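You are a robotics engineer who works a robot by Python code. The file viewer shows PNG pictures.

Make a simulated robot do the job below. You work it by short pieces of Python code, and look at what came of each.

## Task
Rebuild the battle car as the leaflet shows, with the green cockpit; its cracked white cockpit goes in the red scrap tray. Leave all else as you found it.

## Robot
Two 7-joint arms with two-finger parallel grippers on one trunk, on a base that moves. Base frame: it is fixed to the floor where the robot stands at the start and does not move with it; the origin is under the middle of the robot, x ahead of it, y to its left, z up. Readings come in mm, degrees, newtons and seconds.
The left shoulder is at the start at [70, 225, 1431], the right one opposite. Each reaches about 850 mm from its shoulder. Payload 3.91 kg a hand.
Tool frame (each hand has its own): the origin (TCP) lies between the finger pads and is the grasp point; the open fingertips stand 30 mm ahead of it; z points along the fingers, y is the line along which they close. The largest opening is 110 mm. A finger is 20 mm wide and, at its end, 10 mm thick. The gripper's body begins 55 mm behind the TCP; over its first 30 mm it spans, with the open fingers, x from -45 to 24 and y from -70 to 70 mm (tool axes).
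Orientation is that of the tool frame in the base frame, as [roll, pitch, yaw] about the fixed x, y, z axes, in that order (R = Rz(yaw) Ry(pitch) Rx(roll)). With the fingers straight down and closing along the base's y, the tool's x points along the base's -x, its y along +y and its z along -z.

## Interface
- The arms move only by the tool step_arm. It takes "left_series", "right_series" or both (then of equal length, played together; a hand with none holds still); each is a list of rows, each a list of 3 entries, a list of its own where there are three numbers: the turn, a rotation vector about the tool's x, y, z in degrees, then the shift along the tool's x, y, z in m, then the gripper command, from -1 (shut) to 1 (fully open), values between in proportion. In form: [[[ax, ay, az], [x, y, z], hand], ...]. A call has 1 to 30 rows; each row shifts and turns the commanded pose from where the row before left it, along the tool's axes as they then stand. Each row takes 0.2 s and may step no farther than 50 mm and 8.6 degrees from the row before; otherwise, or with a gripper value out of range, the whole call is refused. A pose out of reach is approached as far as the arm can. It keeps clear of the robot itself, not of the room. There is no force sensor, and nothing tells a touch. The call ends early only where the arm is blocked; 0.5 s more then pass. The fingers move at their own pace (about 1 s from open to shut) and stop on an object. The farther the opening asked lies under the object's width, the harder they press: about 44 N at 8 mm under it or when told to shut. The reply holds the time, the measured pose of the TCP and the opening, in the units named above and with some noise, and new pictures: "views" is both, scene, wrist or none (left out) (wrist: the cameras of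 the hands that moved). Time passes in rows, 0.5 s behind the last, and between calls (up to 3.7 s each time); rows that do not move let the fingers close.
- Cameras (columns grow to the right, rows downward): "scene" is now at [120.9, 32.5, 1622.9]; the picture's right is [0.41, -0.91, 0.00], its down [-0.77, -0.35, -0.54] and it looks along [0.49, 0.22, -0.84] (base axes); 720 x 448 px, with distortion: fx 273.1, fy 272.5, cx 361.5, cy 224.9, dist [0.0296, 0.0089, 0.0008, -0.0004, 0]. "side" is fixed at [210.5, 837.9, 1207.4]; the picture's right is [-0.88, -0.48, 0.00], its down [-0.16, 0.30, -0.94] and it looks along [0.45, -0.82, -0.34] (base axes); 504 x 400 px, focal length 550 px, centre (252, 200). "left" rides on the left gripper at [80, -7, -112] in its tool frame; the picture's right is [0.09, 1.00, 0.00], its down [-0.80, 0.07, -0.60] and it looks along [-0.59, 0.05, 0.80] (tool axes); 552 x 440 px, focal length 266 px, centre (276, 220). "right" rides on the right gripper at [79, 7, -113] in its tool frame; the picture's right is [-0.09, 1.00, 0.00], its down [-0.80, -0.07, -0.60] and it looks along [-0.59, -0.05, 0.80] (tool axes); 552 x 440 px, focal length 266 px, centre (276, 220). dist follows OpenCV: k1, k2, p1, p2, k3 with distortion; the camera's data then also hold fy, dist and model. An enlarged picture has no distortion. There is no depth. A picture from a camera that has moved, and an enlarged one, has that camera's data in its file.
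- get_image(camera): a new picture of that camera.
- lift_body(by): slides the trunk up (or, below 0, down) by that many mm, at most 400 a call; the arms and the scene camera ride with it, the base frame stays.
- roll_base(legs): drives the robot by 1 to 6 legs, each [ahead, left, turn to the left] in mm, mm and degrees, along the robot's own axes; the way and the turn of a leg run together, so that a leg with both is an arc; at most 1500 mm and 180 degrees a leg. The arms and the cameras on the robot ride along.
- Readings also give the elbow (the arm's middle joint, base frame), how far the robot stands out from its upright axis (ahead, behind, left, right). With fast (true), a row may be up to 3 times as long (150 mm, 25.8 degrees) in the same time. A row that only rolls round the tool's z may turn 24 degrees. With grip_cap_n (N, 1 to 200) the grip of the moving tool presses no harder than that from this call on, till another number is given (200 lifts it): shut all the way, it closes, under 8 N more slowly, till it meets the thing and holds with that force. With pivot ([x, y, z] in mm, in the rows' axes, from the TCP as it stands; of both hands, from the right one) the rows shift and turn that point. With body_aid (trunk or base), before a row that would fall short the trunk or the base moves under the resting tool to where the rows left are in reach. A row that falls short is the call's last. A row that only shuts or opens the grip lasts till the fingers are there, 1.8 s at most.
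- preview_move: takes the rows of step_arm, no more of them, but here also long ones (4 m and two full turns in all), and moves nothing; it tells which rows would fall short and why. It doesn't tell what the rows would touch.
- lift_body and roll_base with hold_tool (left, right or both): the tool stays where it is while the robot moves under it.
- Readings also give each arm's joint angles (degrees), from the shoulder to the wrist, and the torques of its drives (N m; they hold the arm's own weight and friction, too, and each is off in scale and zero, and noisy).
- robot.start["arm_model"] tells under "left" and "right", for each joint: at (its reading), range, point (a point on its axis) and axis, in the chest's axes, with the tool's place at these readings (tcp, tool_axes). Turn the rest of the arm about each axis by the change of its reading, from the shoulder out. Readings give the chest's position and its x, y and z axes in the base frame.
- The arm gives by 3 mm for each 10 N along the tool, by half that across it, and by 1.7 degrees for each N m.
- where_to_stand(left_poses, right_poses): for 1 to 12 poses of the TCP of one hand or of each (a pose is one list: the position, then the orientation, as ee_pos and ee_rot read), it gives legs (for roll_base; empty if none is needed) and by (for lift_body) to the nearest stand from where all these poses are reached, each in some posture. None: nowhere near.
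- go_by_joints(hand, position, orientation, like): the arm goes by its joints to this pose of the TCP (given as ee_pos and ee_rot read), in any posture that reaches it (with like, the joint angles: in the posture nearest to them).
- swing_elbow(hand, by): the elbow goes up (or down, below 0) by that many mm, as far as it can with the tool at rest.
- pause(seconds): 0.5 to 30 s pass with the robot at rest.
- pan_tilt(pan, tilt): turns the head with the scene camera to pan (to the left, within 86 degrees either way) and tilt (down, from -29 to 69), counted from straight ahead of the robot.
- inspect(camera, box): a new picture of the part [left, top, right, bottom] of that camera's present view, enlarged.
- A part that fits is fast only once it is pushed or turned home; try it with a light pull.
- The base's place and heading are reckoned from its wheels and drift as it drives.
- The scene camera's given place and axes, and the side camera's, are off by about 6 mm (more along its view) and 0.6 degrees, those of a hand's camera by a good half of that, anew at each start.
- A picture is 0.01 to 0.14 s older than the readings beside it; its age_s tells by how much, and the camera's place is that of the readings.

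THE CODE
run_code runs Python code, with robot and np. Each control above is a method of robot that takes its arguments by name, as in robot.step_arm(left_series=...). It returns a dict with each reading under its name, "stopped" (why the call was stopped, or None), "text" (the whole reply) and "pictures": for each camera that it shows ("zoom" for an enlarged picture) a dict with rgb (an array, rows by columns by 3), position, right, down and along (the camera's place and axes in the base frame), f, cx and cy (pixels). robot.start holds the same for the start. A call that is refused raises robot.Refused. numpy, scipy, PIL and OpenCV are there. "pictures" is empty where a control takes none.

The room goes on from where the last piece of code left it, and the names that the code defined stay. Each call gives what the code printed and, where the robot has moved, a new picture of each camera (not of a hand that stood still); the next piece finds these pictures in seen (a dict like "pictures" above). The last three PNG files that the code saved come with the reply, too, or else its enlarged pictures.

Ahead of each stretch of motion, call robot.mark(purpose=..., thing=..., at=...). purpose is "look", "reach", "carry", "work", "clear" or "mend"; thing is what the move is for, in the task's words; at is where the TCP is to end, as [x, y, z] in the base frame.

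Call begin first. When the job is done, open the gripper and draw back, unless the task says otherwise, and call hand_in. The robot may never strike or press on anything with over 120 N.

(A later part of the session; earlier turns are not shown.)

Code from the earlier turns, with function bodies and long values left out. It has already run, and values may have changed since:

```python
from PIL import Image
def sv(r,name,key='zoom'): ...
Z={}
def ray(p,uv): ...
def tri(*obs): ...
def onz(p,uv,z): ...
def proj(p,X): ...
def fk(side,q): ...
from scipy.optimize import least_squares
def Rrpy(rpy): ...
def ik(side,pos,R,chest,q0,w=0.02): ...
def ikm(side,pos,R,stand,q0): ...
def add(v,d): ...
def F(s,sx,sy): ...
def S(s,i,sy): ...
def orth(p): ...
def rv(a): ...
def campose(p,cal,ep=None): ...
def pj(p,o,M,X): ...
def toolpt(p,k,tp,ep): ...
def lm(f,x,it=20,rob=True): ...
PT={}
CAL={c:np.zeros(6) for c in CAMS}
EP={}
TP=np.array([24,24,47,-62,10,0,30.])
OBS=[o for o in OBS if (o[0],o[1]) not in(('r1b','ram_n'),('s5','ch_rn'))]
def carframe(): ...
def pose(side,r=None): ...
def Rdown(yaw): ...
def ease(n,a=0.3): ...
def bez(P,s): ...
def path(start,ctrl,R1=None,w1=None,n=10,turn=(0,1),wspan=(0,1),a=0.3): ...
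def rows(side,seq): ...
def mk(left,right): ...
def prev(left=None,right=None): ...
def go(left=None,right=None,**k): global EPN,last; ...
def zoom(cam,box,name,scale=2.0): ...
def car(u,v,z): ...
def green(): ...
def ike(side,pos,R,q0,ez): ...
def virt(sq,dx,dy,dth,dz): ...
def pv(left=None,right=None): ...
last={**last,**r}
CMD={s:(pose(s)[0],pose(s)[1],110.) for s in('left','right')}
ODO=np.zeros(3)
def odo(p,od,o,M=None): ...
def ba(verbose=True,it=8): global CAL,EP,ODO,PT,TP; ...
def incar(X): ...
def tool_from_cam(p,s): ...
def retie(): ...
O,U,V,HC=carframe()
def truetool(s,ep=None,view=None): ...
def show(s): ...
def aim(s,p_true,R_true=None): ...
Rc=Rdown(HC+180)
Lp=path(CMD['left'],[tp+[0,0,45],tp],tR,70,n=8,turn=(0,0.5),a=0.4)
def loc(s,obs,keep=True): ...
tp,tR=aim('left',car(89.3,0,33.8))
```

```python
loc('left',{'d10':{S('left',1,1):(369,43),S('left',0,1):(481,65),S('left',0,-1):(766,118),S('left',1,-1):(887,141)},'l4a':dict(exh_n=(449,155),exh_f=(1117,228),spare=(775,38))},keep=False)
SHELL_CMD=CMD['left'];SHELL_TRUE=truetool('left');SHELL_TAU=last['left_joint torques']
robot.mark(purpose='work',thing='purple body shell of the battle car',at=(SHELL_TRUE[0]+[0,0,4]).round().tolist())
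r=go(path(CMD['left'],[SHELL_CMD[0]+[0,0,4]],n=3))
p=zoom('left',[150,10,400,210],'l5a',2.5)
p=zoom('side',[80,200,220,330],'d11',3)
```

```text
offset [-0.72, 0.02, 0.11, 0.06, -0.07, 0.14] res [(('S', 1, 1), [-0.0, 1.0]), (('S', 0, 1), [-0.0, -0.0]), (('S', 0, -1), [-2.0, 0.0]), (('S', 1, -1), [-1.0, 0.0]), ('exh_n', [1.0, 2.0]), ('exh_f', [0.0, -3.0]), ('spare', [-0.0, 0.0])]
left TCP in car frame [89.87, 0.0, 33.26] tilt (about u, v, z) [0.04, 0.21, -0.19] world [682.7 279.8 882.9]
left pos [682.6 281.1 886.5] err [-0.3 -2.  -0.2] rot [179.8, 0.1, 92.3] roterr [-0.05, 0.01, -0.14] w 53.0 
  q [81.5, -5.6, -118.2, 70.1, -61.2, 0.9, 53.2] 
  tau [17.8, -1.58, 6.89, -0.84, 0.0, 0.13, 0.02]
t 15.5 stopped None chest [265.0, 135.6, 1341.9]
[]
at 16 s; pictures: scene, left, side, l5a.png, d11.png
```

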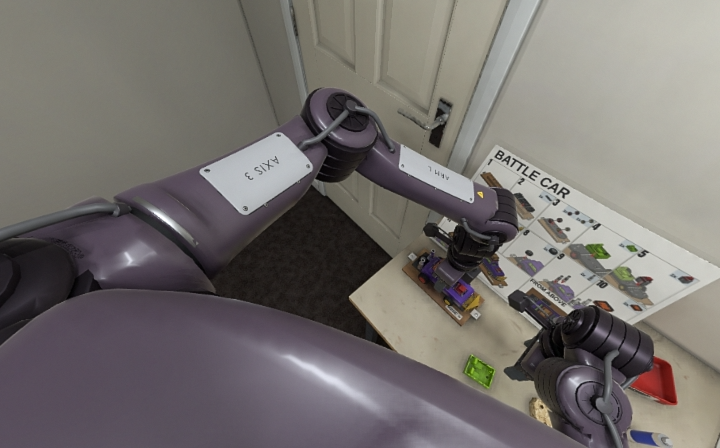

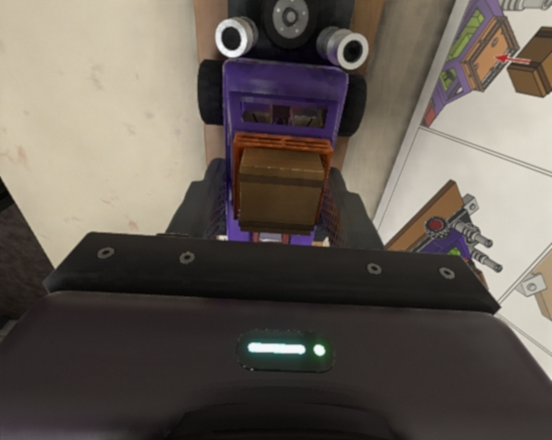

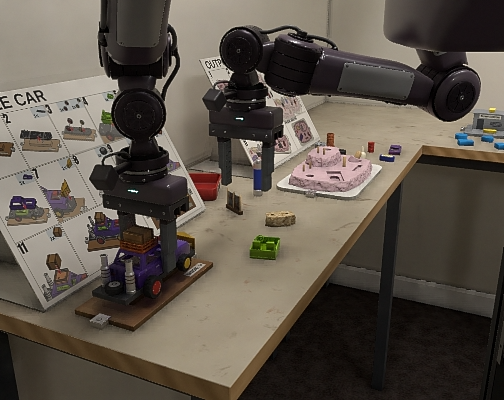

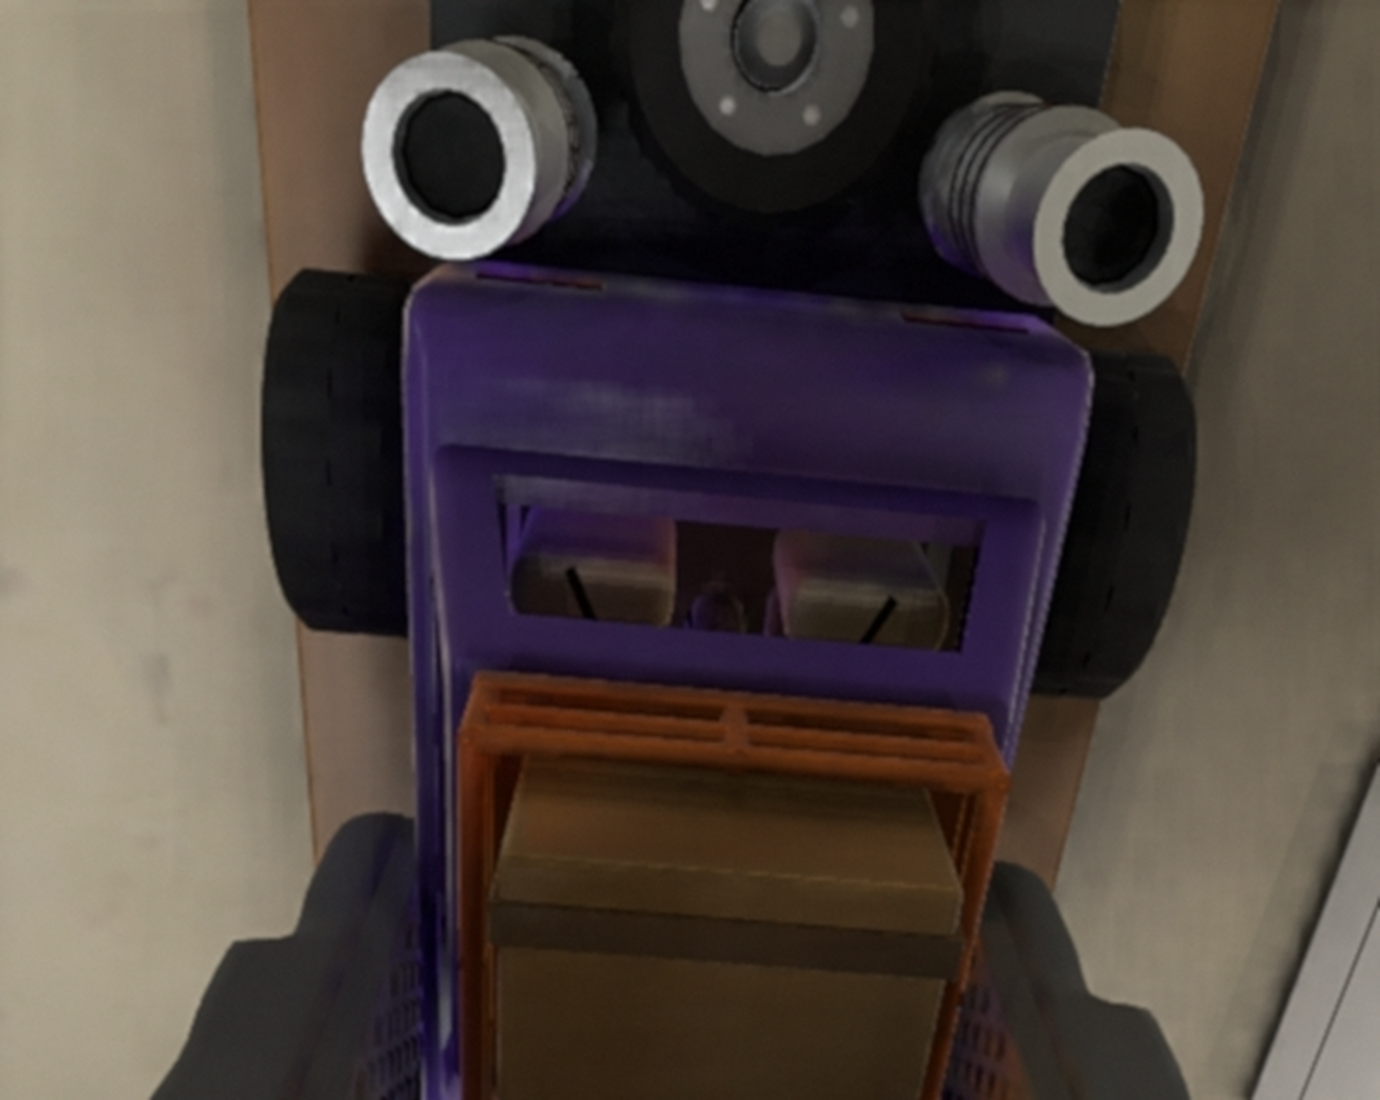

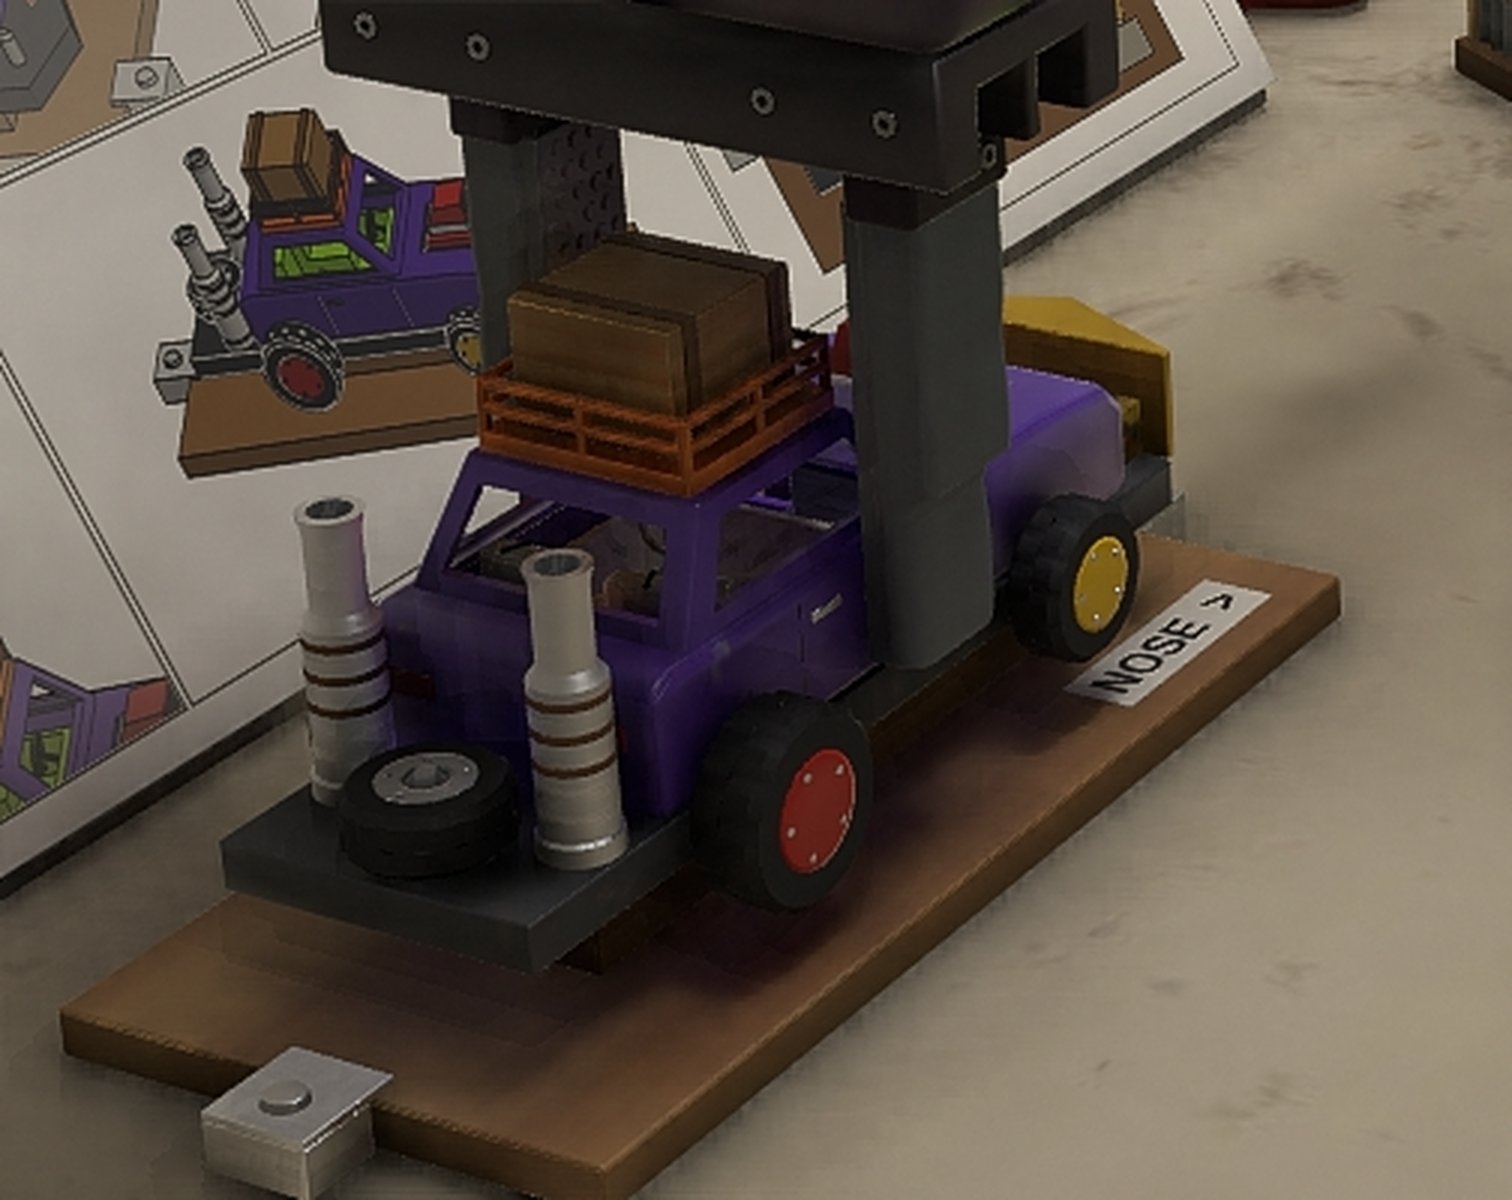

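```python
from PIL import ImageDraw
def cproj(v,X):
    p=Z[v];return pj(p,*campose(p,CAL,EP),np.array(X,float))
def overlay(v,lines=(),pts=(),out=None,gamma=1.0):
    p=Z[v];a=np.array(p['rgb']).astype(float)/255
    im=Image.fromarray((a**gamma*255).astype(np.uint8));im=im.resize((int(im.width*p['scale']),int(im.height*p['scale'])),Image.LANCZOS);d=ImageDraw.Draw(im)
    for L_,col in lines:d.line([tuple(cproj(v,x)) for x in L_],fill=col,width=1)
    for x,col in pts:
        u=cproj(v,x);d.line([u[0]-6,u[1],u[0]+6,u[1]],fill=col);d.line([u[0],u[1]-6,u[0],u[1]+6],fill=col)
    im.save((out or v+'_o')+'.png')
p=zoom('side',[122,238,206,305],'d12',3)
overlay('d12',gamma=0.55,out='d12')
overlay('d12',[([car(0,-27.1,3.7),car(165,-27.1,3.7)],'red'),([car(0,-27.1,-4.3),car(165,-27.1,-4.3)],'yellow'),([car(80,-27.1,7),car(100,-27.1,7)],'cyan')],gamma=0.55)
overlay('d2',[([car(0,-27.1,0),car(165,-27.1,0)],'red'),([car(0,-27.1,-8),car(165,-27.1,-8)],'yellow')],gamma=0.55)
```

```text
at 16 s; pictures: d12.png, d12_o.png, d2_o.png
```

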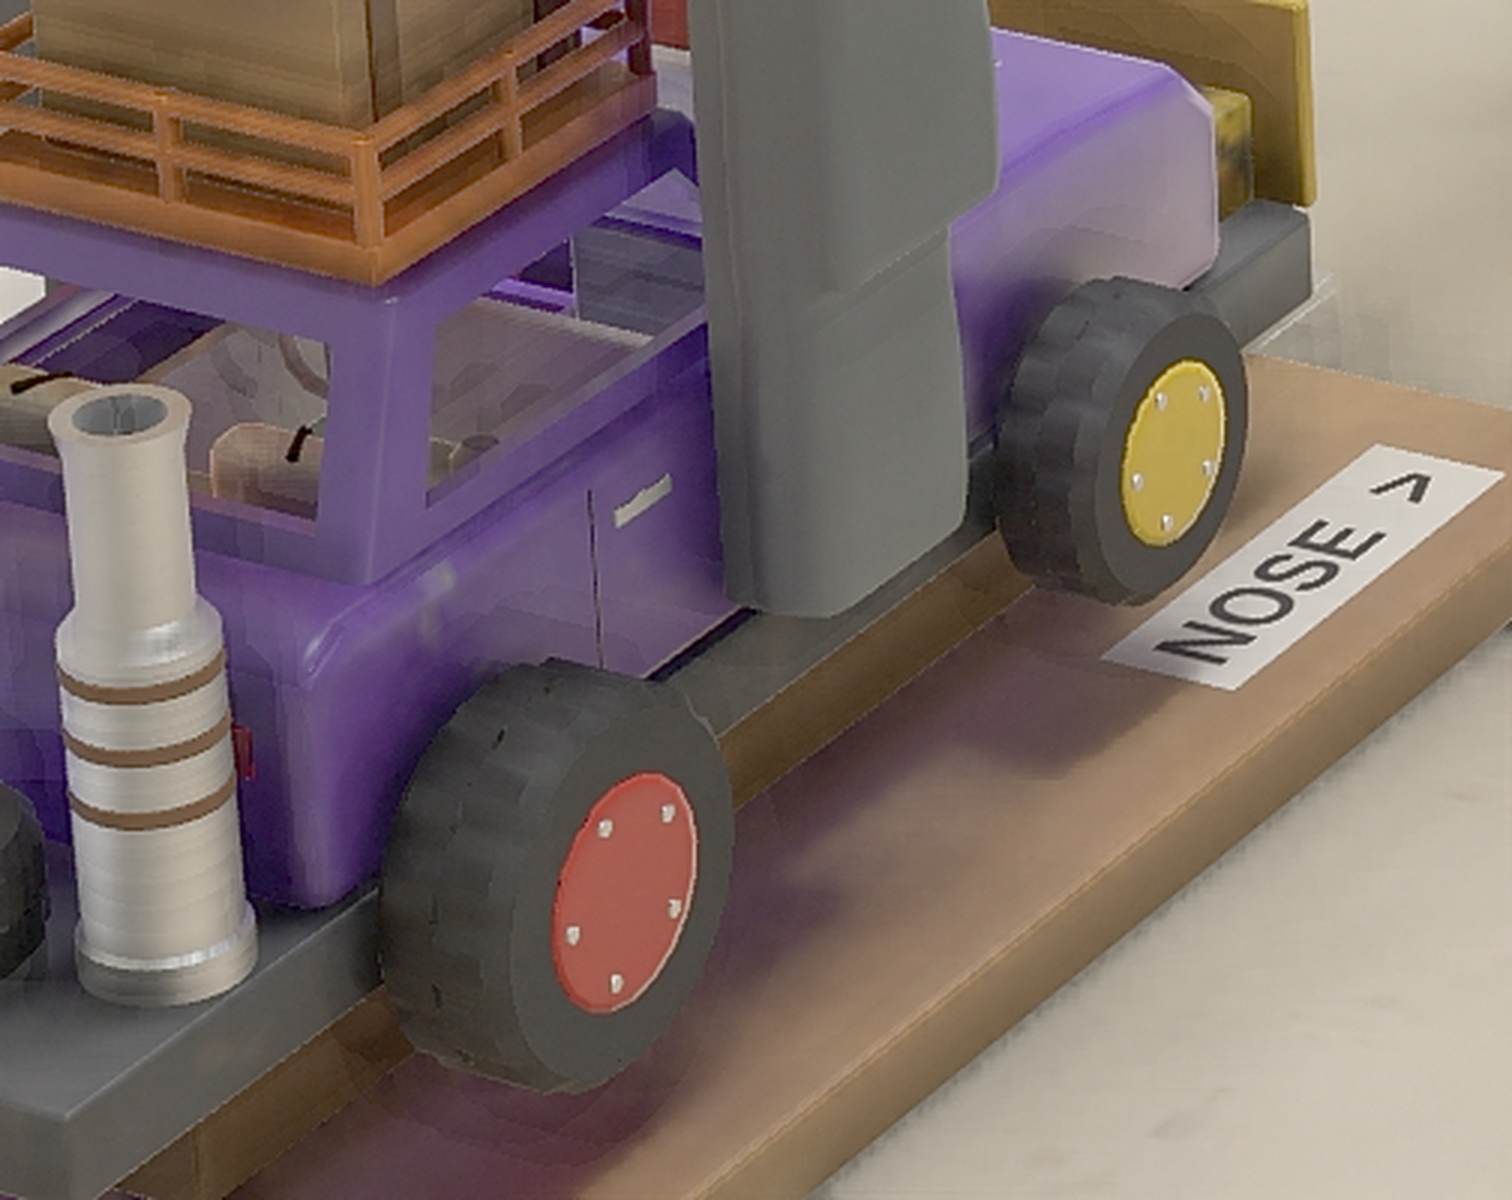

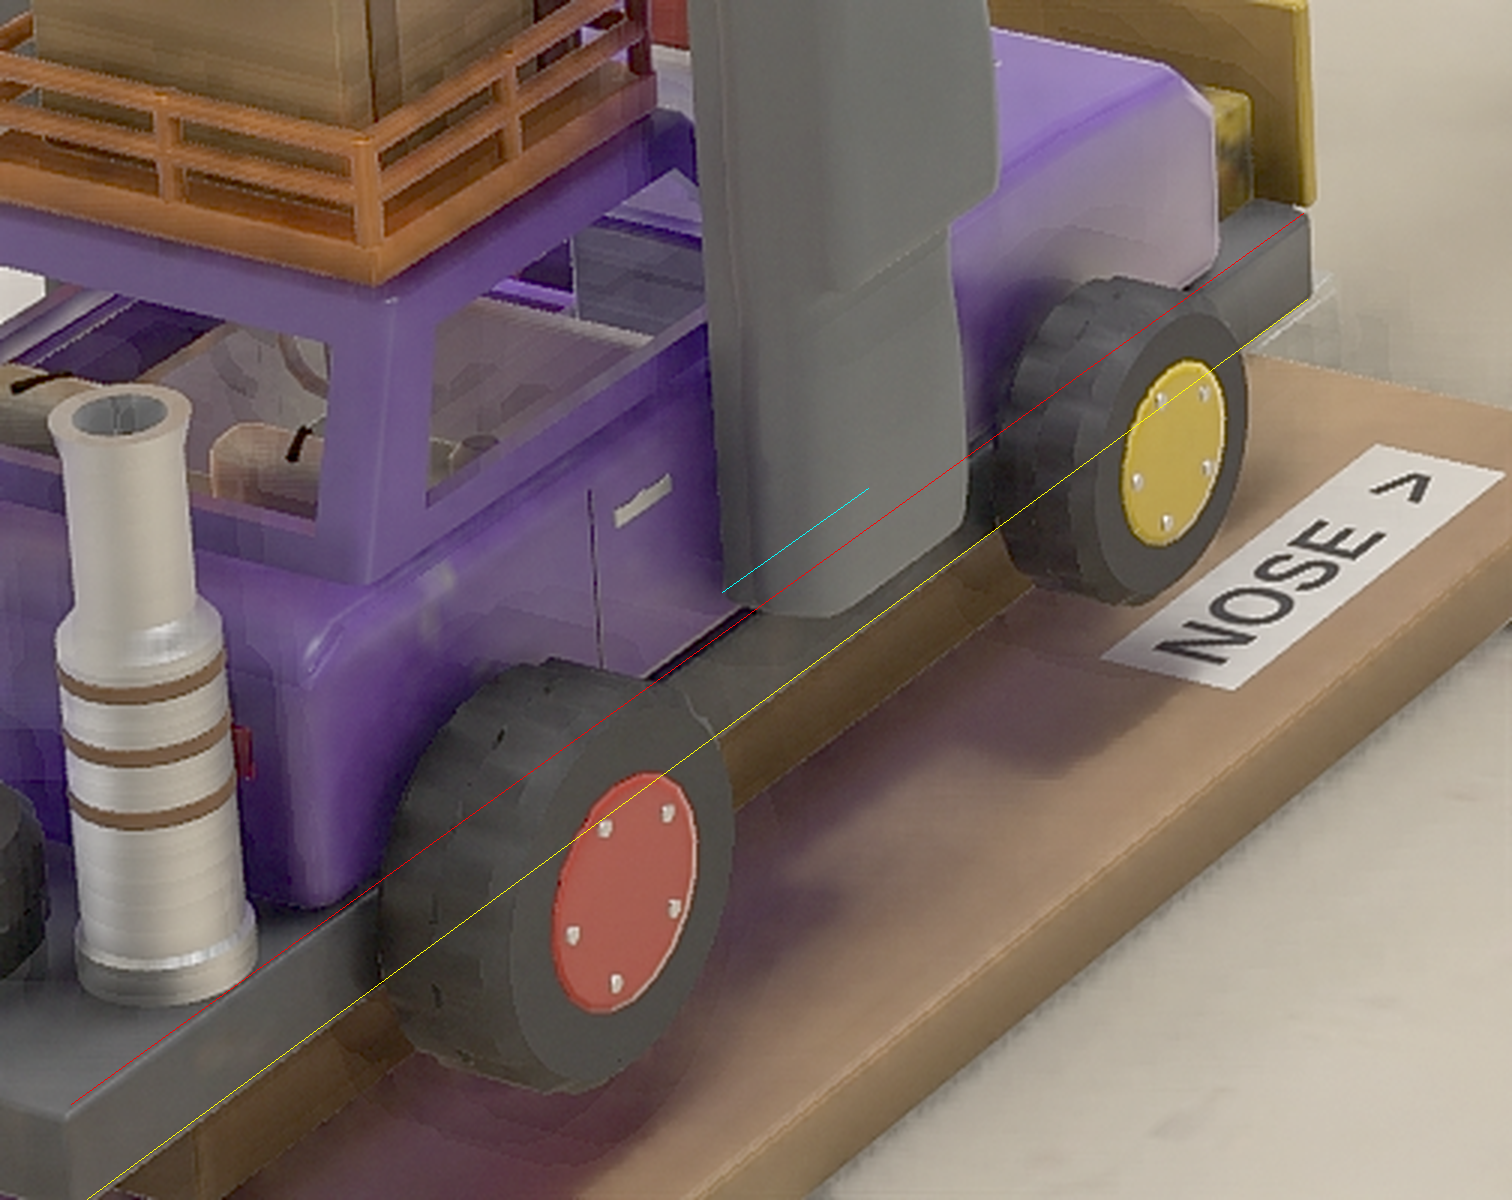

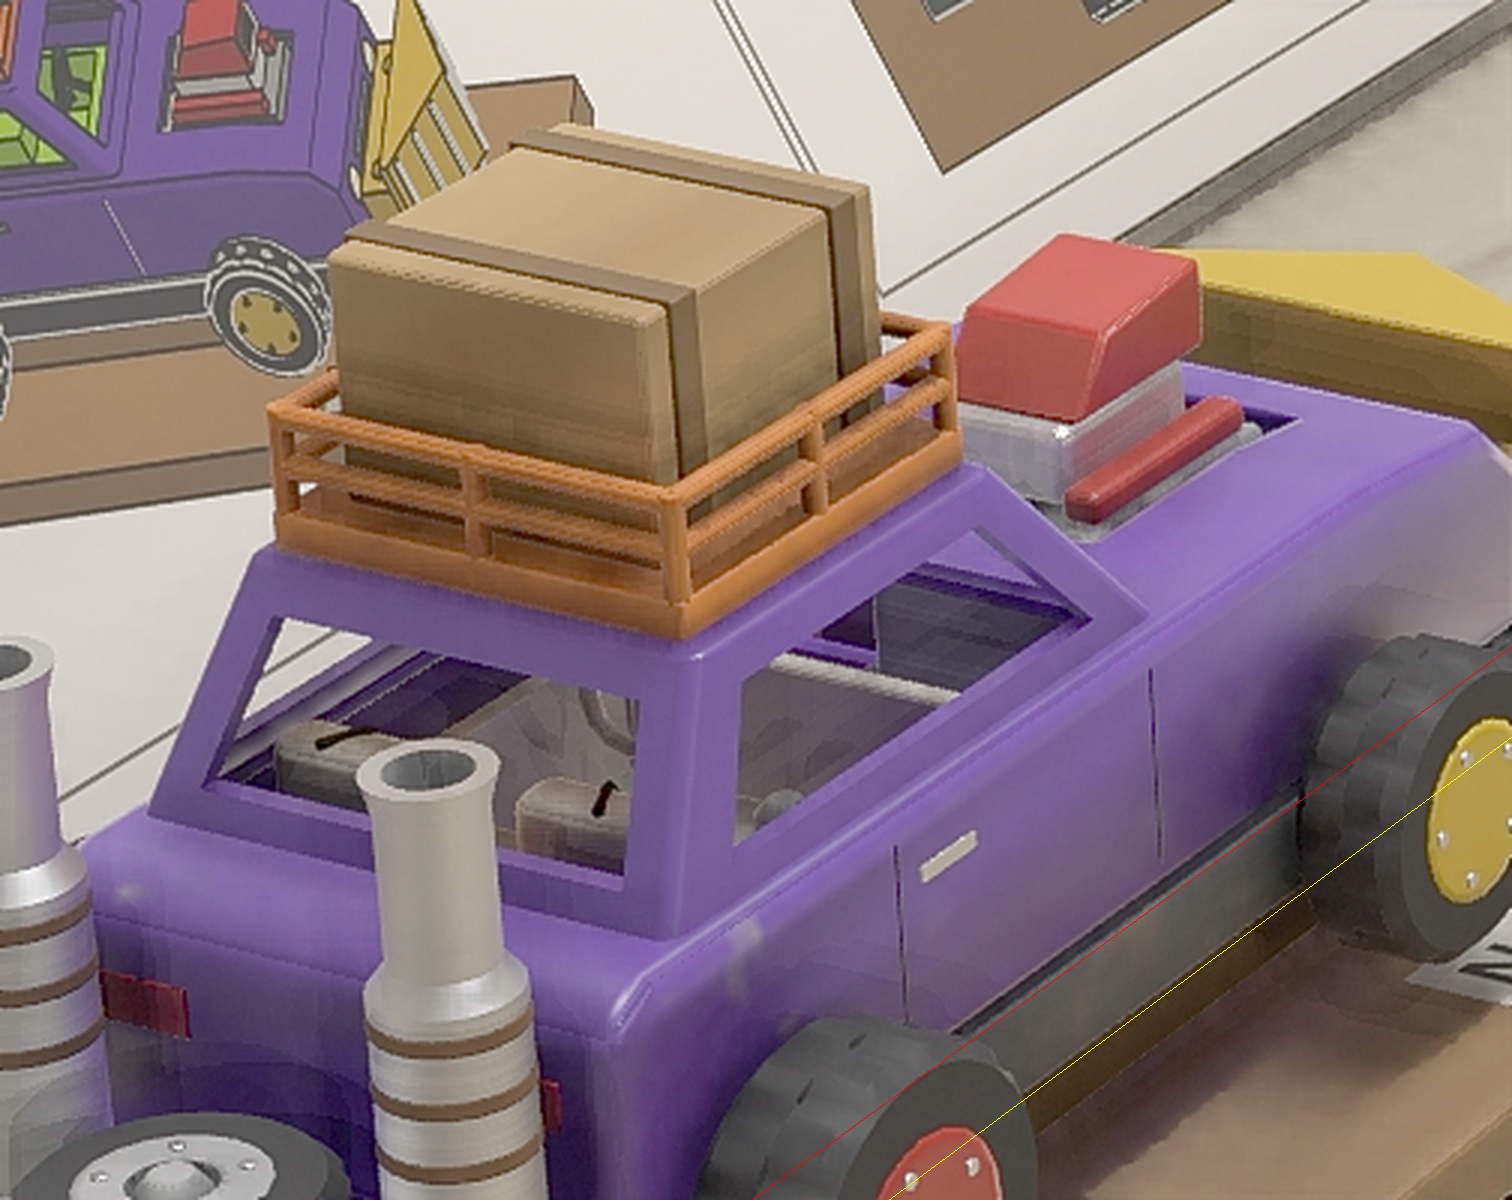

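```python
p=zoom('scene',[560,225,680,300],'a',2)
p=zoom('scene',[600,250,690,310],'b',2)
p=zoom('scene',[435,265,495,325],'s8',2)
```

```text
at 16 s; pictures: a.png, b.png, s8.png
```

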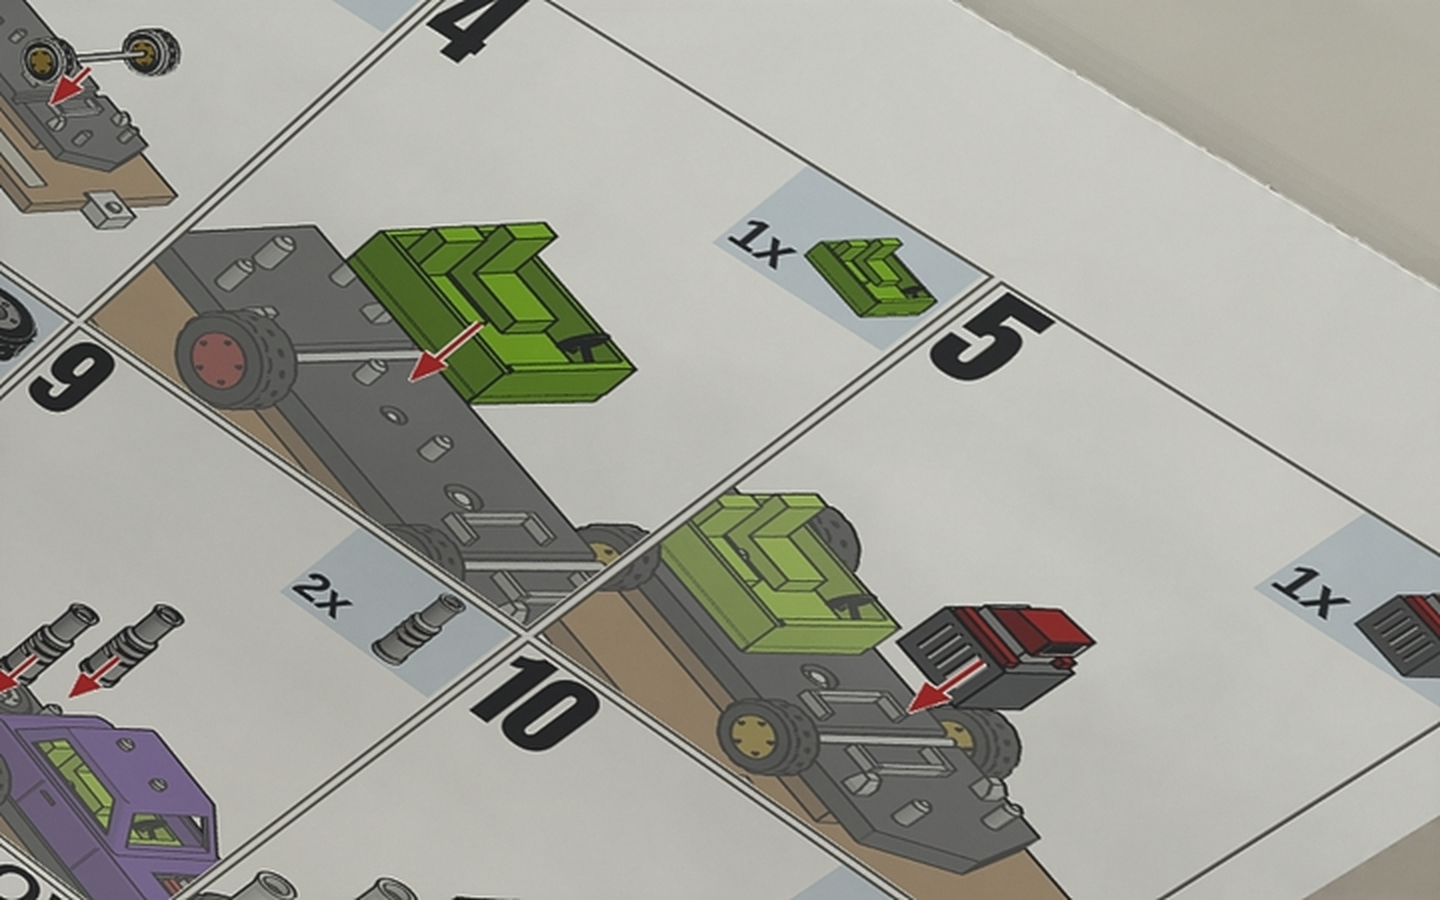

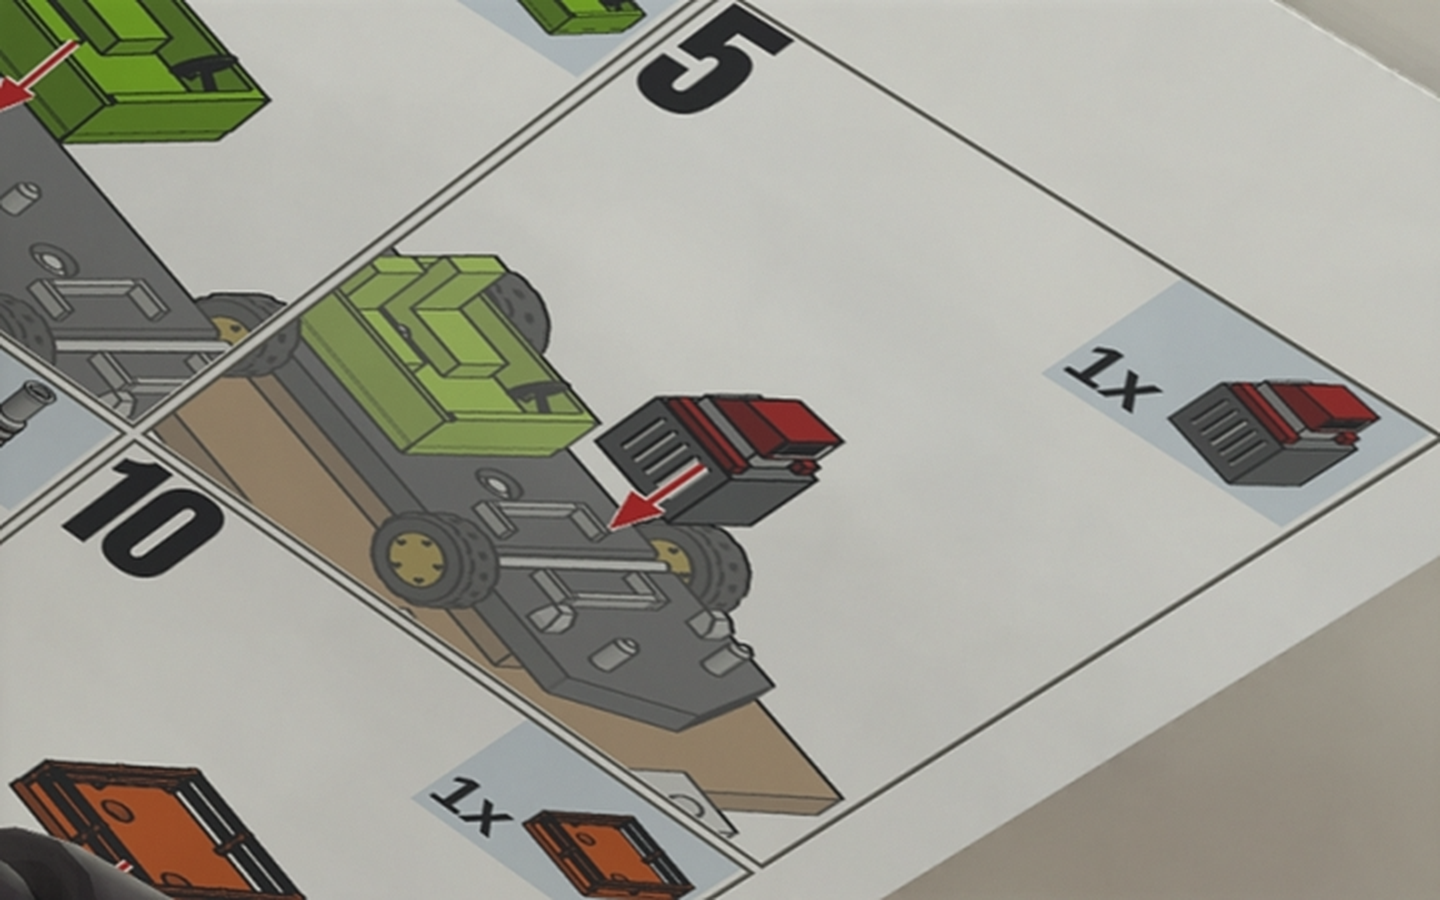

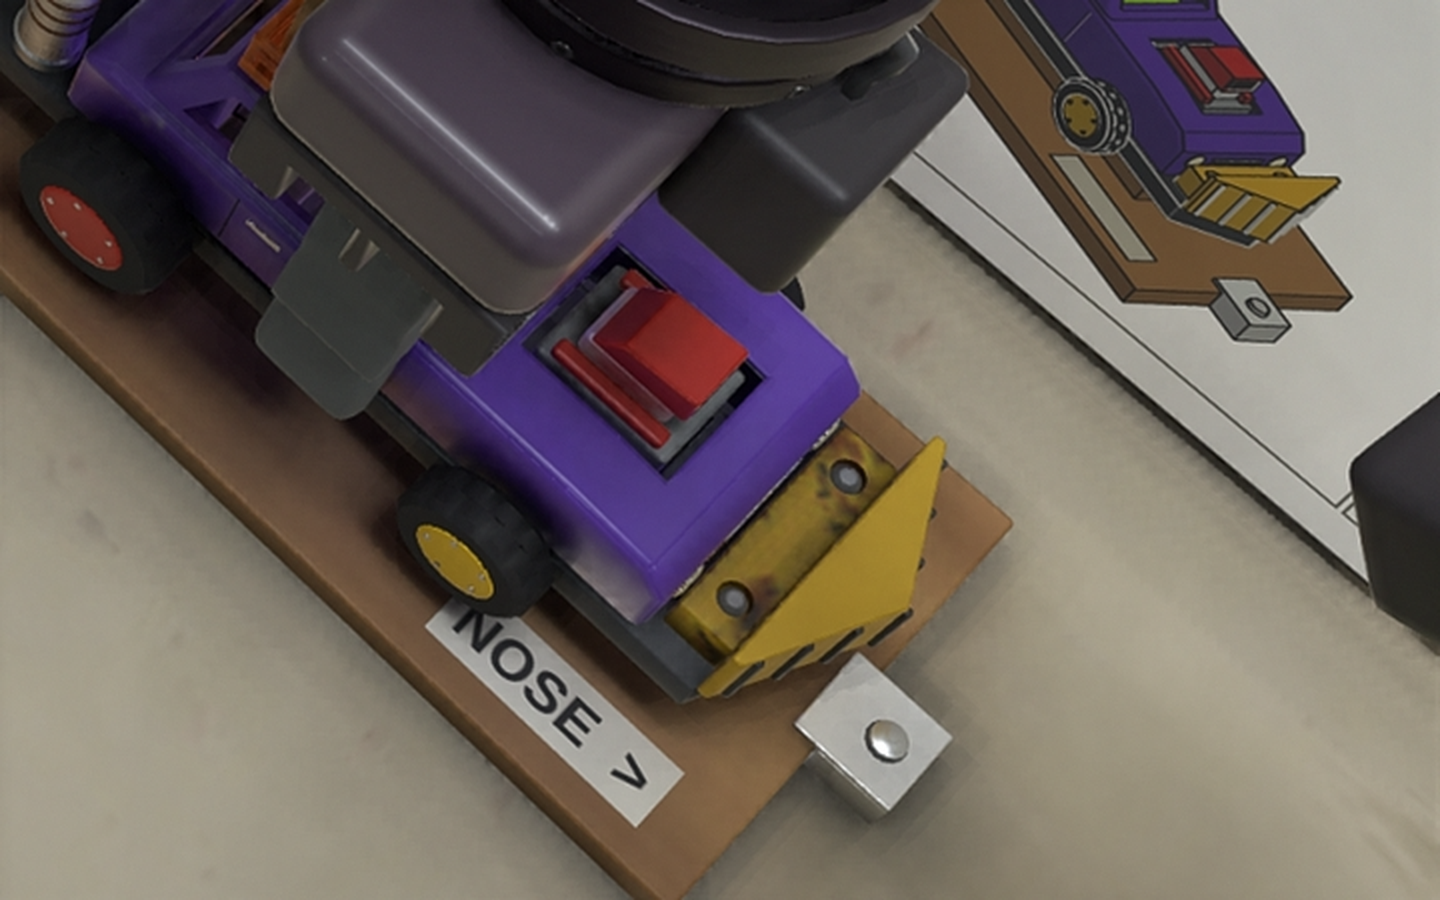

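```python
def cray(v,uv):
    p=Z[v];o,M=campose(p,CAL,EP)
    if p['cam'] in('scene','left','right'):o,M=odo(p,ODO,o,M)
    s=p['scale'];d=M@np.array([((uv[0]+0.5)/s-p['cx'])/p['f'],((uv[1]+0.5)/s-p['cy'])/p['f'],1]);return o,d/np.linalg.norm(d)
def ctri(*obs):
    A=np.zeros((3,3));b=np.zeros(3);R=[]
    for v,uv in obs:
        o,d=cray(v,uv);M=np.eye(3)-np.outer(d,d);A+=M;b+=M@o;R.append((o,M))
    x=np.linalg.solve(A,b);return x,np.round([np.linalg.norm(M@(x-o)) for o,M in R],2).tolist()
def conz(v,uv,z):
    o,d=cray(v,uv);return o+d*(z-o[2])/d[2]
for n,ob in dict(fn=[('l2b',(577,744)),('s1',(936,430)),('d2',(1198,258))],ff=[('l2b',(688,753)),('s1',(956,379)),('d2',(1062,233))],rn=[('l2b',(580,641)),('s1',(868,412)),('d2',(1110,330))],rf=[('l2b',(696,650)),('s1',(890,365)),('d2',(967,306))]).items():
    x,e=ctri(*ob);print(n,incar(x),e)
def Rtilt(al,az=0):return rv([0,0,az])@Rdown(HC+180)@rv([0,90-al,0])
for al in(30,35,40):
    Rh=Rtilt(al);cpt=np.array([-9.7,0,30]);tgt=car(127,0,36)-Rh@cpt
    print(al,Rh[:,2],tgt,incar(tgt))
    sq=path(CMD['right'],[tgt+U*60+[0,0,40],tgt+U*6+[0,0,10]],Rh,0,n=12,turn=(0,0.85),wspan=(0,0.6))+[(tgt,Rh,0),(tgt-[0,0,10],Rh,0)]
    prev([SHELL_CMD]*13+[(SHELL_CMD[0]+[0,0,15],SHELL_CMD[1],0)],sq)
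```

```text
fn [137.1  -6.5  36.2] [0.28, 0.3, 0.06]
ff [136.7   6.7  36.2] [0.14, 0.13, 0.16]
rn [123.5  -6.9  35.5] [0.4, 0.63, 0.29]
rf [123.4   6.6  34.9] [0.24, 0.06, 0.25]
30 [-0.   0.9 -0.5] [685.6 221.6 909. ] [148.1  -0.   59.4]
left_series 14 max step 15.0 0.0
right_series 14 max step 17.747512918967743 8.35914017480701
right hand would fall short: row 7, 8, 9, 10, 11, 13, 14 (row 7: the arm would meet the robot's body; short by 17.0 mm and 8.0 degrees; another posture of the arm reaches the last pose; with body_aid the robot looks for a place from which the rows are in reach)
35 [-0.   0.8 -0.6] [685.5 223.7 910.8] [146.   -0.   61.2]
left_series 14 max step 15.0 0.0
right_series 14 max step 17.94102015914846 7.662546516340442
right hand would fall short: row 7, 8, 9, 10, 13, 14 (row 7: the arm would meet the robot's body; short by 18.0 mm and 8.0 degrees; another posture of the arm reaches the last pose; with body_aid the robot looks for a place from which the rows are in reach)
40 [-0.   0.8 -0.6] [685.4 226.  912.4] [143.7  -0.   62.7]
left_series 14 max step 15.0 0.0
right_series 14 max step 18.157158126890113 6.965952998637451
right hand would fall short: row 7, 8, 9, 13, 14 (row 7: the arm would meet the robot's body; short by 18.0 mm and 7.0 degrees; another posture of the arm reaches the last pose; with body_aid the robot looks for a place from which the rows are in reach)
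at 16 s; pictures: scene, side
```

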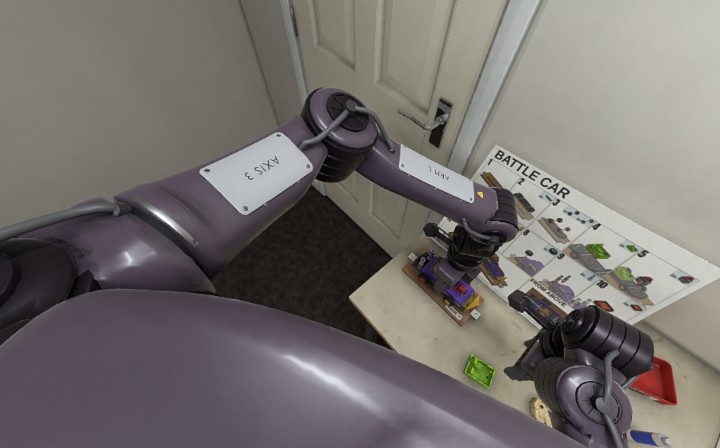

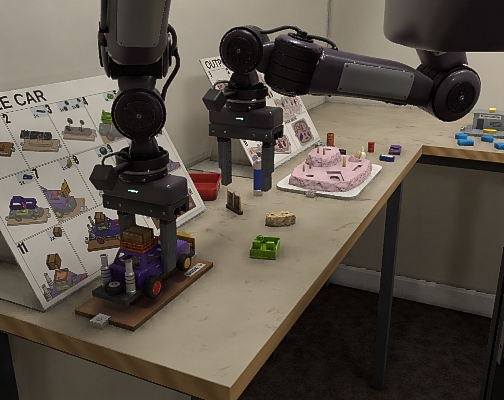

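```python
import re
def short(t):
    return 'ok' if 'every row' in t else re.sub(r'; another.*|; with body.*','',t)[:170]
def holdseq(al,az,n=12):
    Rh=Rtilt(al,az);cpt=np.array([-9.7,0,30]);tgt=car(128,0,35.5)-Rh@cpt;b=-Rh[:,2].copy();b[2]=0;b/=np.linalg.norm(b)
    return path(CMD['right'],[tgt+b*50+[0,0,40],tgt+b*6+[0,0,10]],Rh,0,n=n,turn=(0,0.85),wspan=(0,0.6),a=0.25)+[(tgt,Rh,0),(tgt-[0,0,10],Rh,0)]
for al in(30,40):
  for az in(0,-15,-30,-45):
    sq=holdseq(al,az,14)
    print(al,az,'| left in place:',short(pv([SHELL_CMD]*15+[(SHELL_CMD[0]+[0,0,15],SHELL_CMD[1],0)],sq)))
    print('      | left away:',short(pv([(car(-150,0,125),Rc,0)]*16,sq)))
```

```text
30 0 | left in place: right hand would fall short: row 8, 9, 10, 11, 12, 13, 15, 16 (row 8: the arm would meet the robot's body; short by 13.0 mm and 6.0 degrees
      | left away: right hand would fall short: row 8, 9, 10, 11, 12, 13, 14, 15, 16 (row 8: the arm would meet the robot's body; short by 13.0 mm and 6.0 degrees
30 -15 | left in place: right hand would fall short: row 7, 8, 9, 10, 11, 12, 13, 15, 16 (row 7: the arm would meet the robot's body; short by 14.0 mm and 7.0 degrees
      | left away: right hand would fall short: row 7, 8, 9, 10, 11, 12, 13, 14, 15, 16 (row 7: the arm would meet the robot's body; short by 14.0 mm and 7.0 degrees
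30 -30 | left in place: right hand would fall short: row 6, 7, 8, 9, 10, 11, 12, 13, 15 (row 6: the arm would meet the robot's body; short by 14.0 mm and 7.0 degrees
      | left away: right hand would fall short: row 6, 7, 8, 9, 10, 11, 12, 13, 14, 15, 16 (row 6: the arm would meet the robot's body; short by 14.0 mm and 7.0 degrees
30 -45 | left in place: right hand would fall short: row 6, 7, 8, 9, 10, 11, 12, 13, 15, 16 (row 6: the arm would meet the robot's body; short by 14.0 mm and 8.0 degrees
      | left away: right hand would fall short: row 6, 7, 8, 9, 10, 11, 12, 13, 14, 15, 16 (row 6: the arm would meet the robot's body; short by 14.0 mm and 8.0 degrees
40 0 | left in place: right hand would fall short: row 9, 10, 11, 12, 13, 15, 16 (row 9: the arm would meet the robot's body; short by 14.0 mm and 6.0 degrees
      | left away: right hand would fall short: row 9, 10, 11, 12, 13, 14, 15, 16 (row 9: the arm would meet the robot's body; short by 14.0 mm and 6.0 degrees
40 -15 | left in place: right hand would fall short: row 7, 8, 9, 10, 11, 12, 13, 15 (row 7: the arm would meet the robot's body; short by 14.0 mm and 6.0 degrees
      | left away: right hand would fall short: row 7, 8, 9, 10, 11, 12, 13, 14, 15, 16 (row 7: the arm would meet the robot's body; short by 14.0 mm and 6.0 degrees
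40 -30 | left in place: right hand would fall short: row 7, 8, 9, 10, 11, 12, 13, 15, 16 (row 7: the arm would meet the robot's body; short by 14.0 mm and 6.0 degrees
      | left away: right hand would fall short: row 7, 8, 9, 10, 11, 12, 13, 14, 15, 16 (row 7: the arm would meet the robot's body; short by 14.0 mm and 6.0 degrees
40 -45 | left in place: right hand would fall short: row 6, 7, 8, 9, 10, 11, 12, 13, 15 (row 6: the arm would meet the robot's body; short by 14.0 mm and 7.0 degrees
      | left away: right hand would fall short: row 6, 7, 8, 9, 10, 11, 12, 13, 14, 15, 16 (row 6: the arm would meet the robot's body; short by 14.0 mm and 7.0 degrees
at 16 s; pictures: scene, side
```

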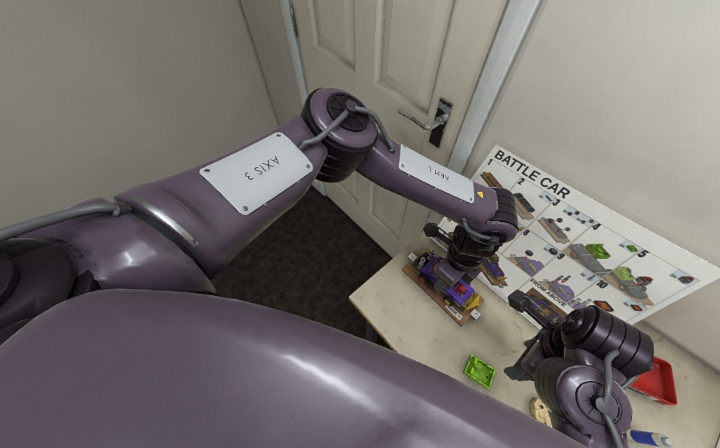

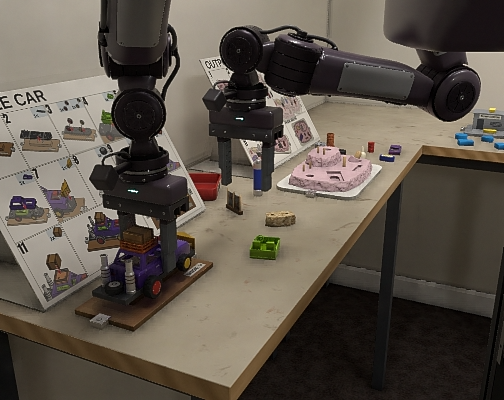

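```python
CH=np.array(last['chest position']);RB=np.array(last['chest axes']).T
qR=np.array(last['right_joint angles'])
def trace(side,sq,q0,every=2):
    q=np.array(q0,float)
    for i,(p,R,w) in enumerate(sq):
        q,e,el=ik(side,RB.T@(p-CH),RB.T@R,np.zeros(3),q,w=0.05)
        if i%every==every-1 or i==len(sq)-1:print(i+1,q.round(0),round(e,1),'elbow(chest)',el.round(0),'world',(RB@el+CH).round(0))
    return q
trace('right',holdseq(35,0,14),qR)
print()
sq=holdseq(35,0,14);p,R,w=sq[-2];q=np.array([-20,30,-20,100,-40,-60,120.])
for ez in(1060,1080,1100,1130,1160,1200):
    q,e,el=ike('right',p,R,q,ez);print('  ',q.round(0),round(e,1),el.round(0))
```

```text
2 [ -22.   12.  -12.  130.   35. -106.   97.] 0.0 elbow(chest) [ -25. -288. -280.] world [ 374. -132. 1061.]
4 [ -21.   -2.   -5.  128.   38. -103.   81.] 0.0 elbow(chest) [ -21. -212. -287.] world [ 342.  -63. 1054.]
6 [ -16.  -20.    6.  124.   40. -103.   63.] 0.0 elbow(chest) [   8. -125. -277.] world [ 328.   28. 1065.]
8 [  -7.  -21.    9.  116.   71. -109.   32.] 0.1 elbow(chest) [  50. -122. -281.] world [ 365.   49. 1060.]
10 [  -2.  -21.   10.  108.   82. -113.   21.] 20.5 elbow(chest) [  76. -123. -282.] world [ 388.   61. 1060.]
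12 [   1.  -21.   10.  103.   82. -113.   21.] 34.5 elbow(chest) [  92. -123. -281.] world [ 402.   68. 1061.]
14 [   2.  -21.   10.  102.   82. -113.   21.] 35.9 elbow(chest) [  96. -123. -280.] world [ 405.   70. 1061.]
16 [   4.  -21.   12.   96.   82. -113.   18.] 40.9 elbow(chest) [ 108. -123. -279.] world [ 417.   75. 1062.]

   [ -8.  -7.  24.  97. -83. -37. 171.] 14.6 [ 392.  -23. 1043.]
   [ -8.  -7.  24.  97. -83. -37. 171.] 14.6 [ 392.  -23. 1043.]
   [ -8.  -7.  24.  97. -83. -37. 171.] 14.6 [ 392.  -23. 1043.]
   [ -8.  -7.  24.  97. -83. -37. 171.] 14.6 [ 392.  -23. 1043.]
   [ -8.  -7.  24.  97. -83. -37. 171.] 14.6 [ 392.  -23. 1043.]
   [ -8.  -7.  24.  97. -83. -37. 171.] 14.6 [ 392.  -22. 1043.]
at 16 s; pictures: none, as the robot has not moved
```

```python
stand=[last['robot x, y, heading'][0],last['robot x, y, heading'][1],last['robot x, y, heading'][2],last['chest position'][2]]
rng=np.random.default_rng(0)
def holdpose(al,az,roll=0):
    Rh=Rtilt(al,az)@rv([0,0,roll]);cpt=np.array([-9.7 if roll==0 else 9.7,0,30]);return car(128,0,35.5)-Rh@cpt,Rh
for al in(30,40):
  for az in(0,-20,-40):
    p,R=holdpose(al,az);sols=[]
    for q0 in([-10,30,-10,100,-50,-40,140],[10,60,-50,100,-50,-20,150],[-10,10,10,100,-60,-50,120]):
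        q,e,el,mg=ikm('right',p,R,stand,np.array(q0,float))
        if e<1:sols.append((q.round(0).tolist(),el.round(0).tolist(),round(mg)))
    print(al,az,sols)
```

```text
30 0 []
30 -20 [([-21.0, -12.0, 21.0, 107.0, -64.0, -30.0, 171.0], [323.0, -26.0, 1060.0], 1), ([-21.0, -12.0, 21.0, 107.0, -64.0, -30.0, 171.0], [323.0, -26.0, 1060.0], 1), ([-21.0, -12.0, 21.0, 106.0, -65.0, -30.0, 171.0], [322.0, -25.0, 1060.0], 1)]
30 -40 [([-35.0, -12.0, 4.0, 114.0, -29.0, -24.0, 166.0], [262.0, -50.0, 1090.0], 6), ([-35.0, -12.0, 4.0, 114.0, -29.0, -24.0, 166.0], [262.0, -52.0, 1090.0], 6), ([-35.0, -12.0, 5.0, 114.0, -29.0, -24.0, 166.0], [261.0, -49.0, 1090.0], 6)]
40 0 []
40 -20 [([-18.0, -18.0, 22.0, 110.0, -65.0, -47.0, 171.0], [323.0, 8.0, 1062.0], 1), ([-18.0, -18.0, 22.0, 110.0, -65.0, -47.0, 171.0], [323.0, 8.0, 1062.0], 1), ([-18.0, -18.0, 22.0, 110.0, -65.0, -47.0, 171.0], [323.0, 8.0, 1062.0], 1)]
40 -40 [([-33.0, -13.0, 1.0, 118.0, -23.0, -39.0, 165.0], [270.0, -41.0, 1085.0], 7), ([-33.0, -12.0, 1.0, 118.0, -23.0, -39.0, 165.0], [270.0, -42.0, 1085.0], 7), ([-33.0, -13.0, 1.0, 118.0, -23.0, -39.0, 165.0], [269.0, -40.0, 1085.0], 7)]
at 16 s; pictures: none, as the robot has not moved
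```

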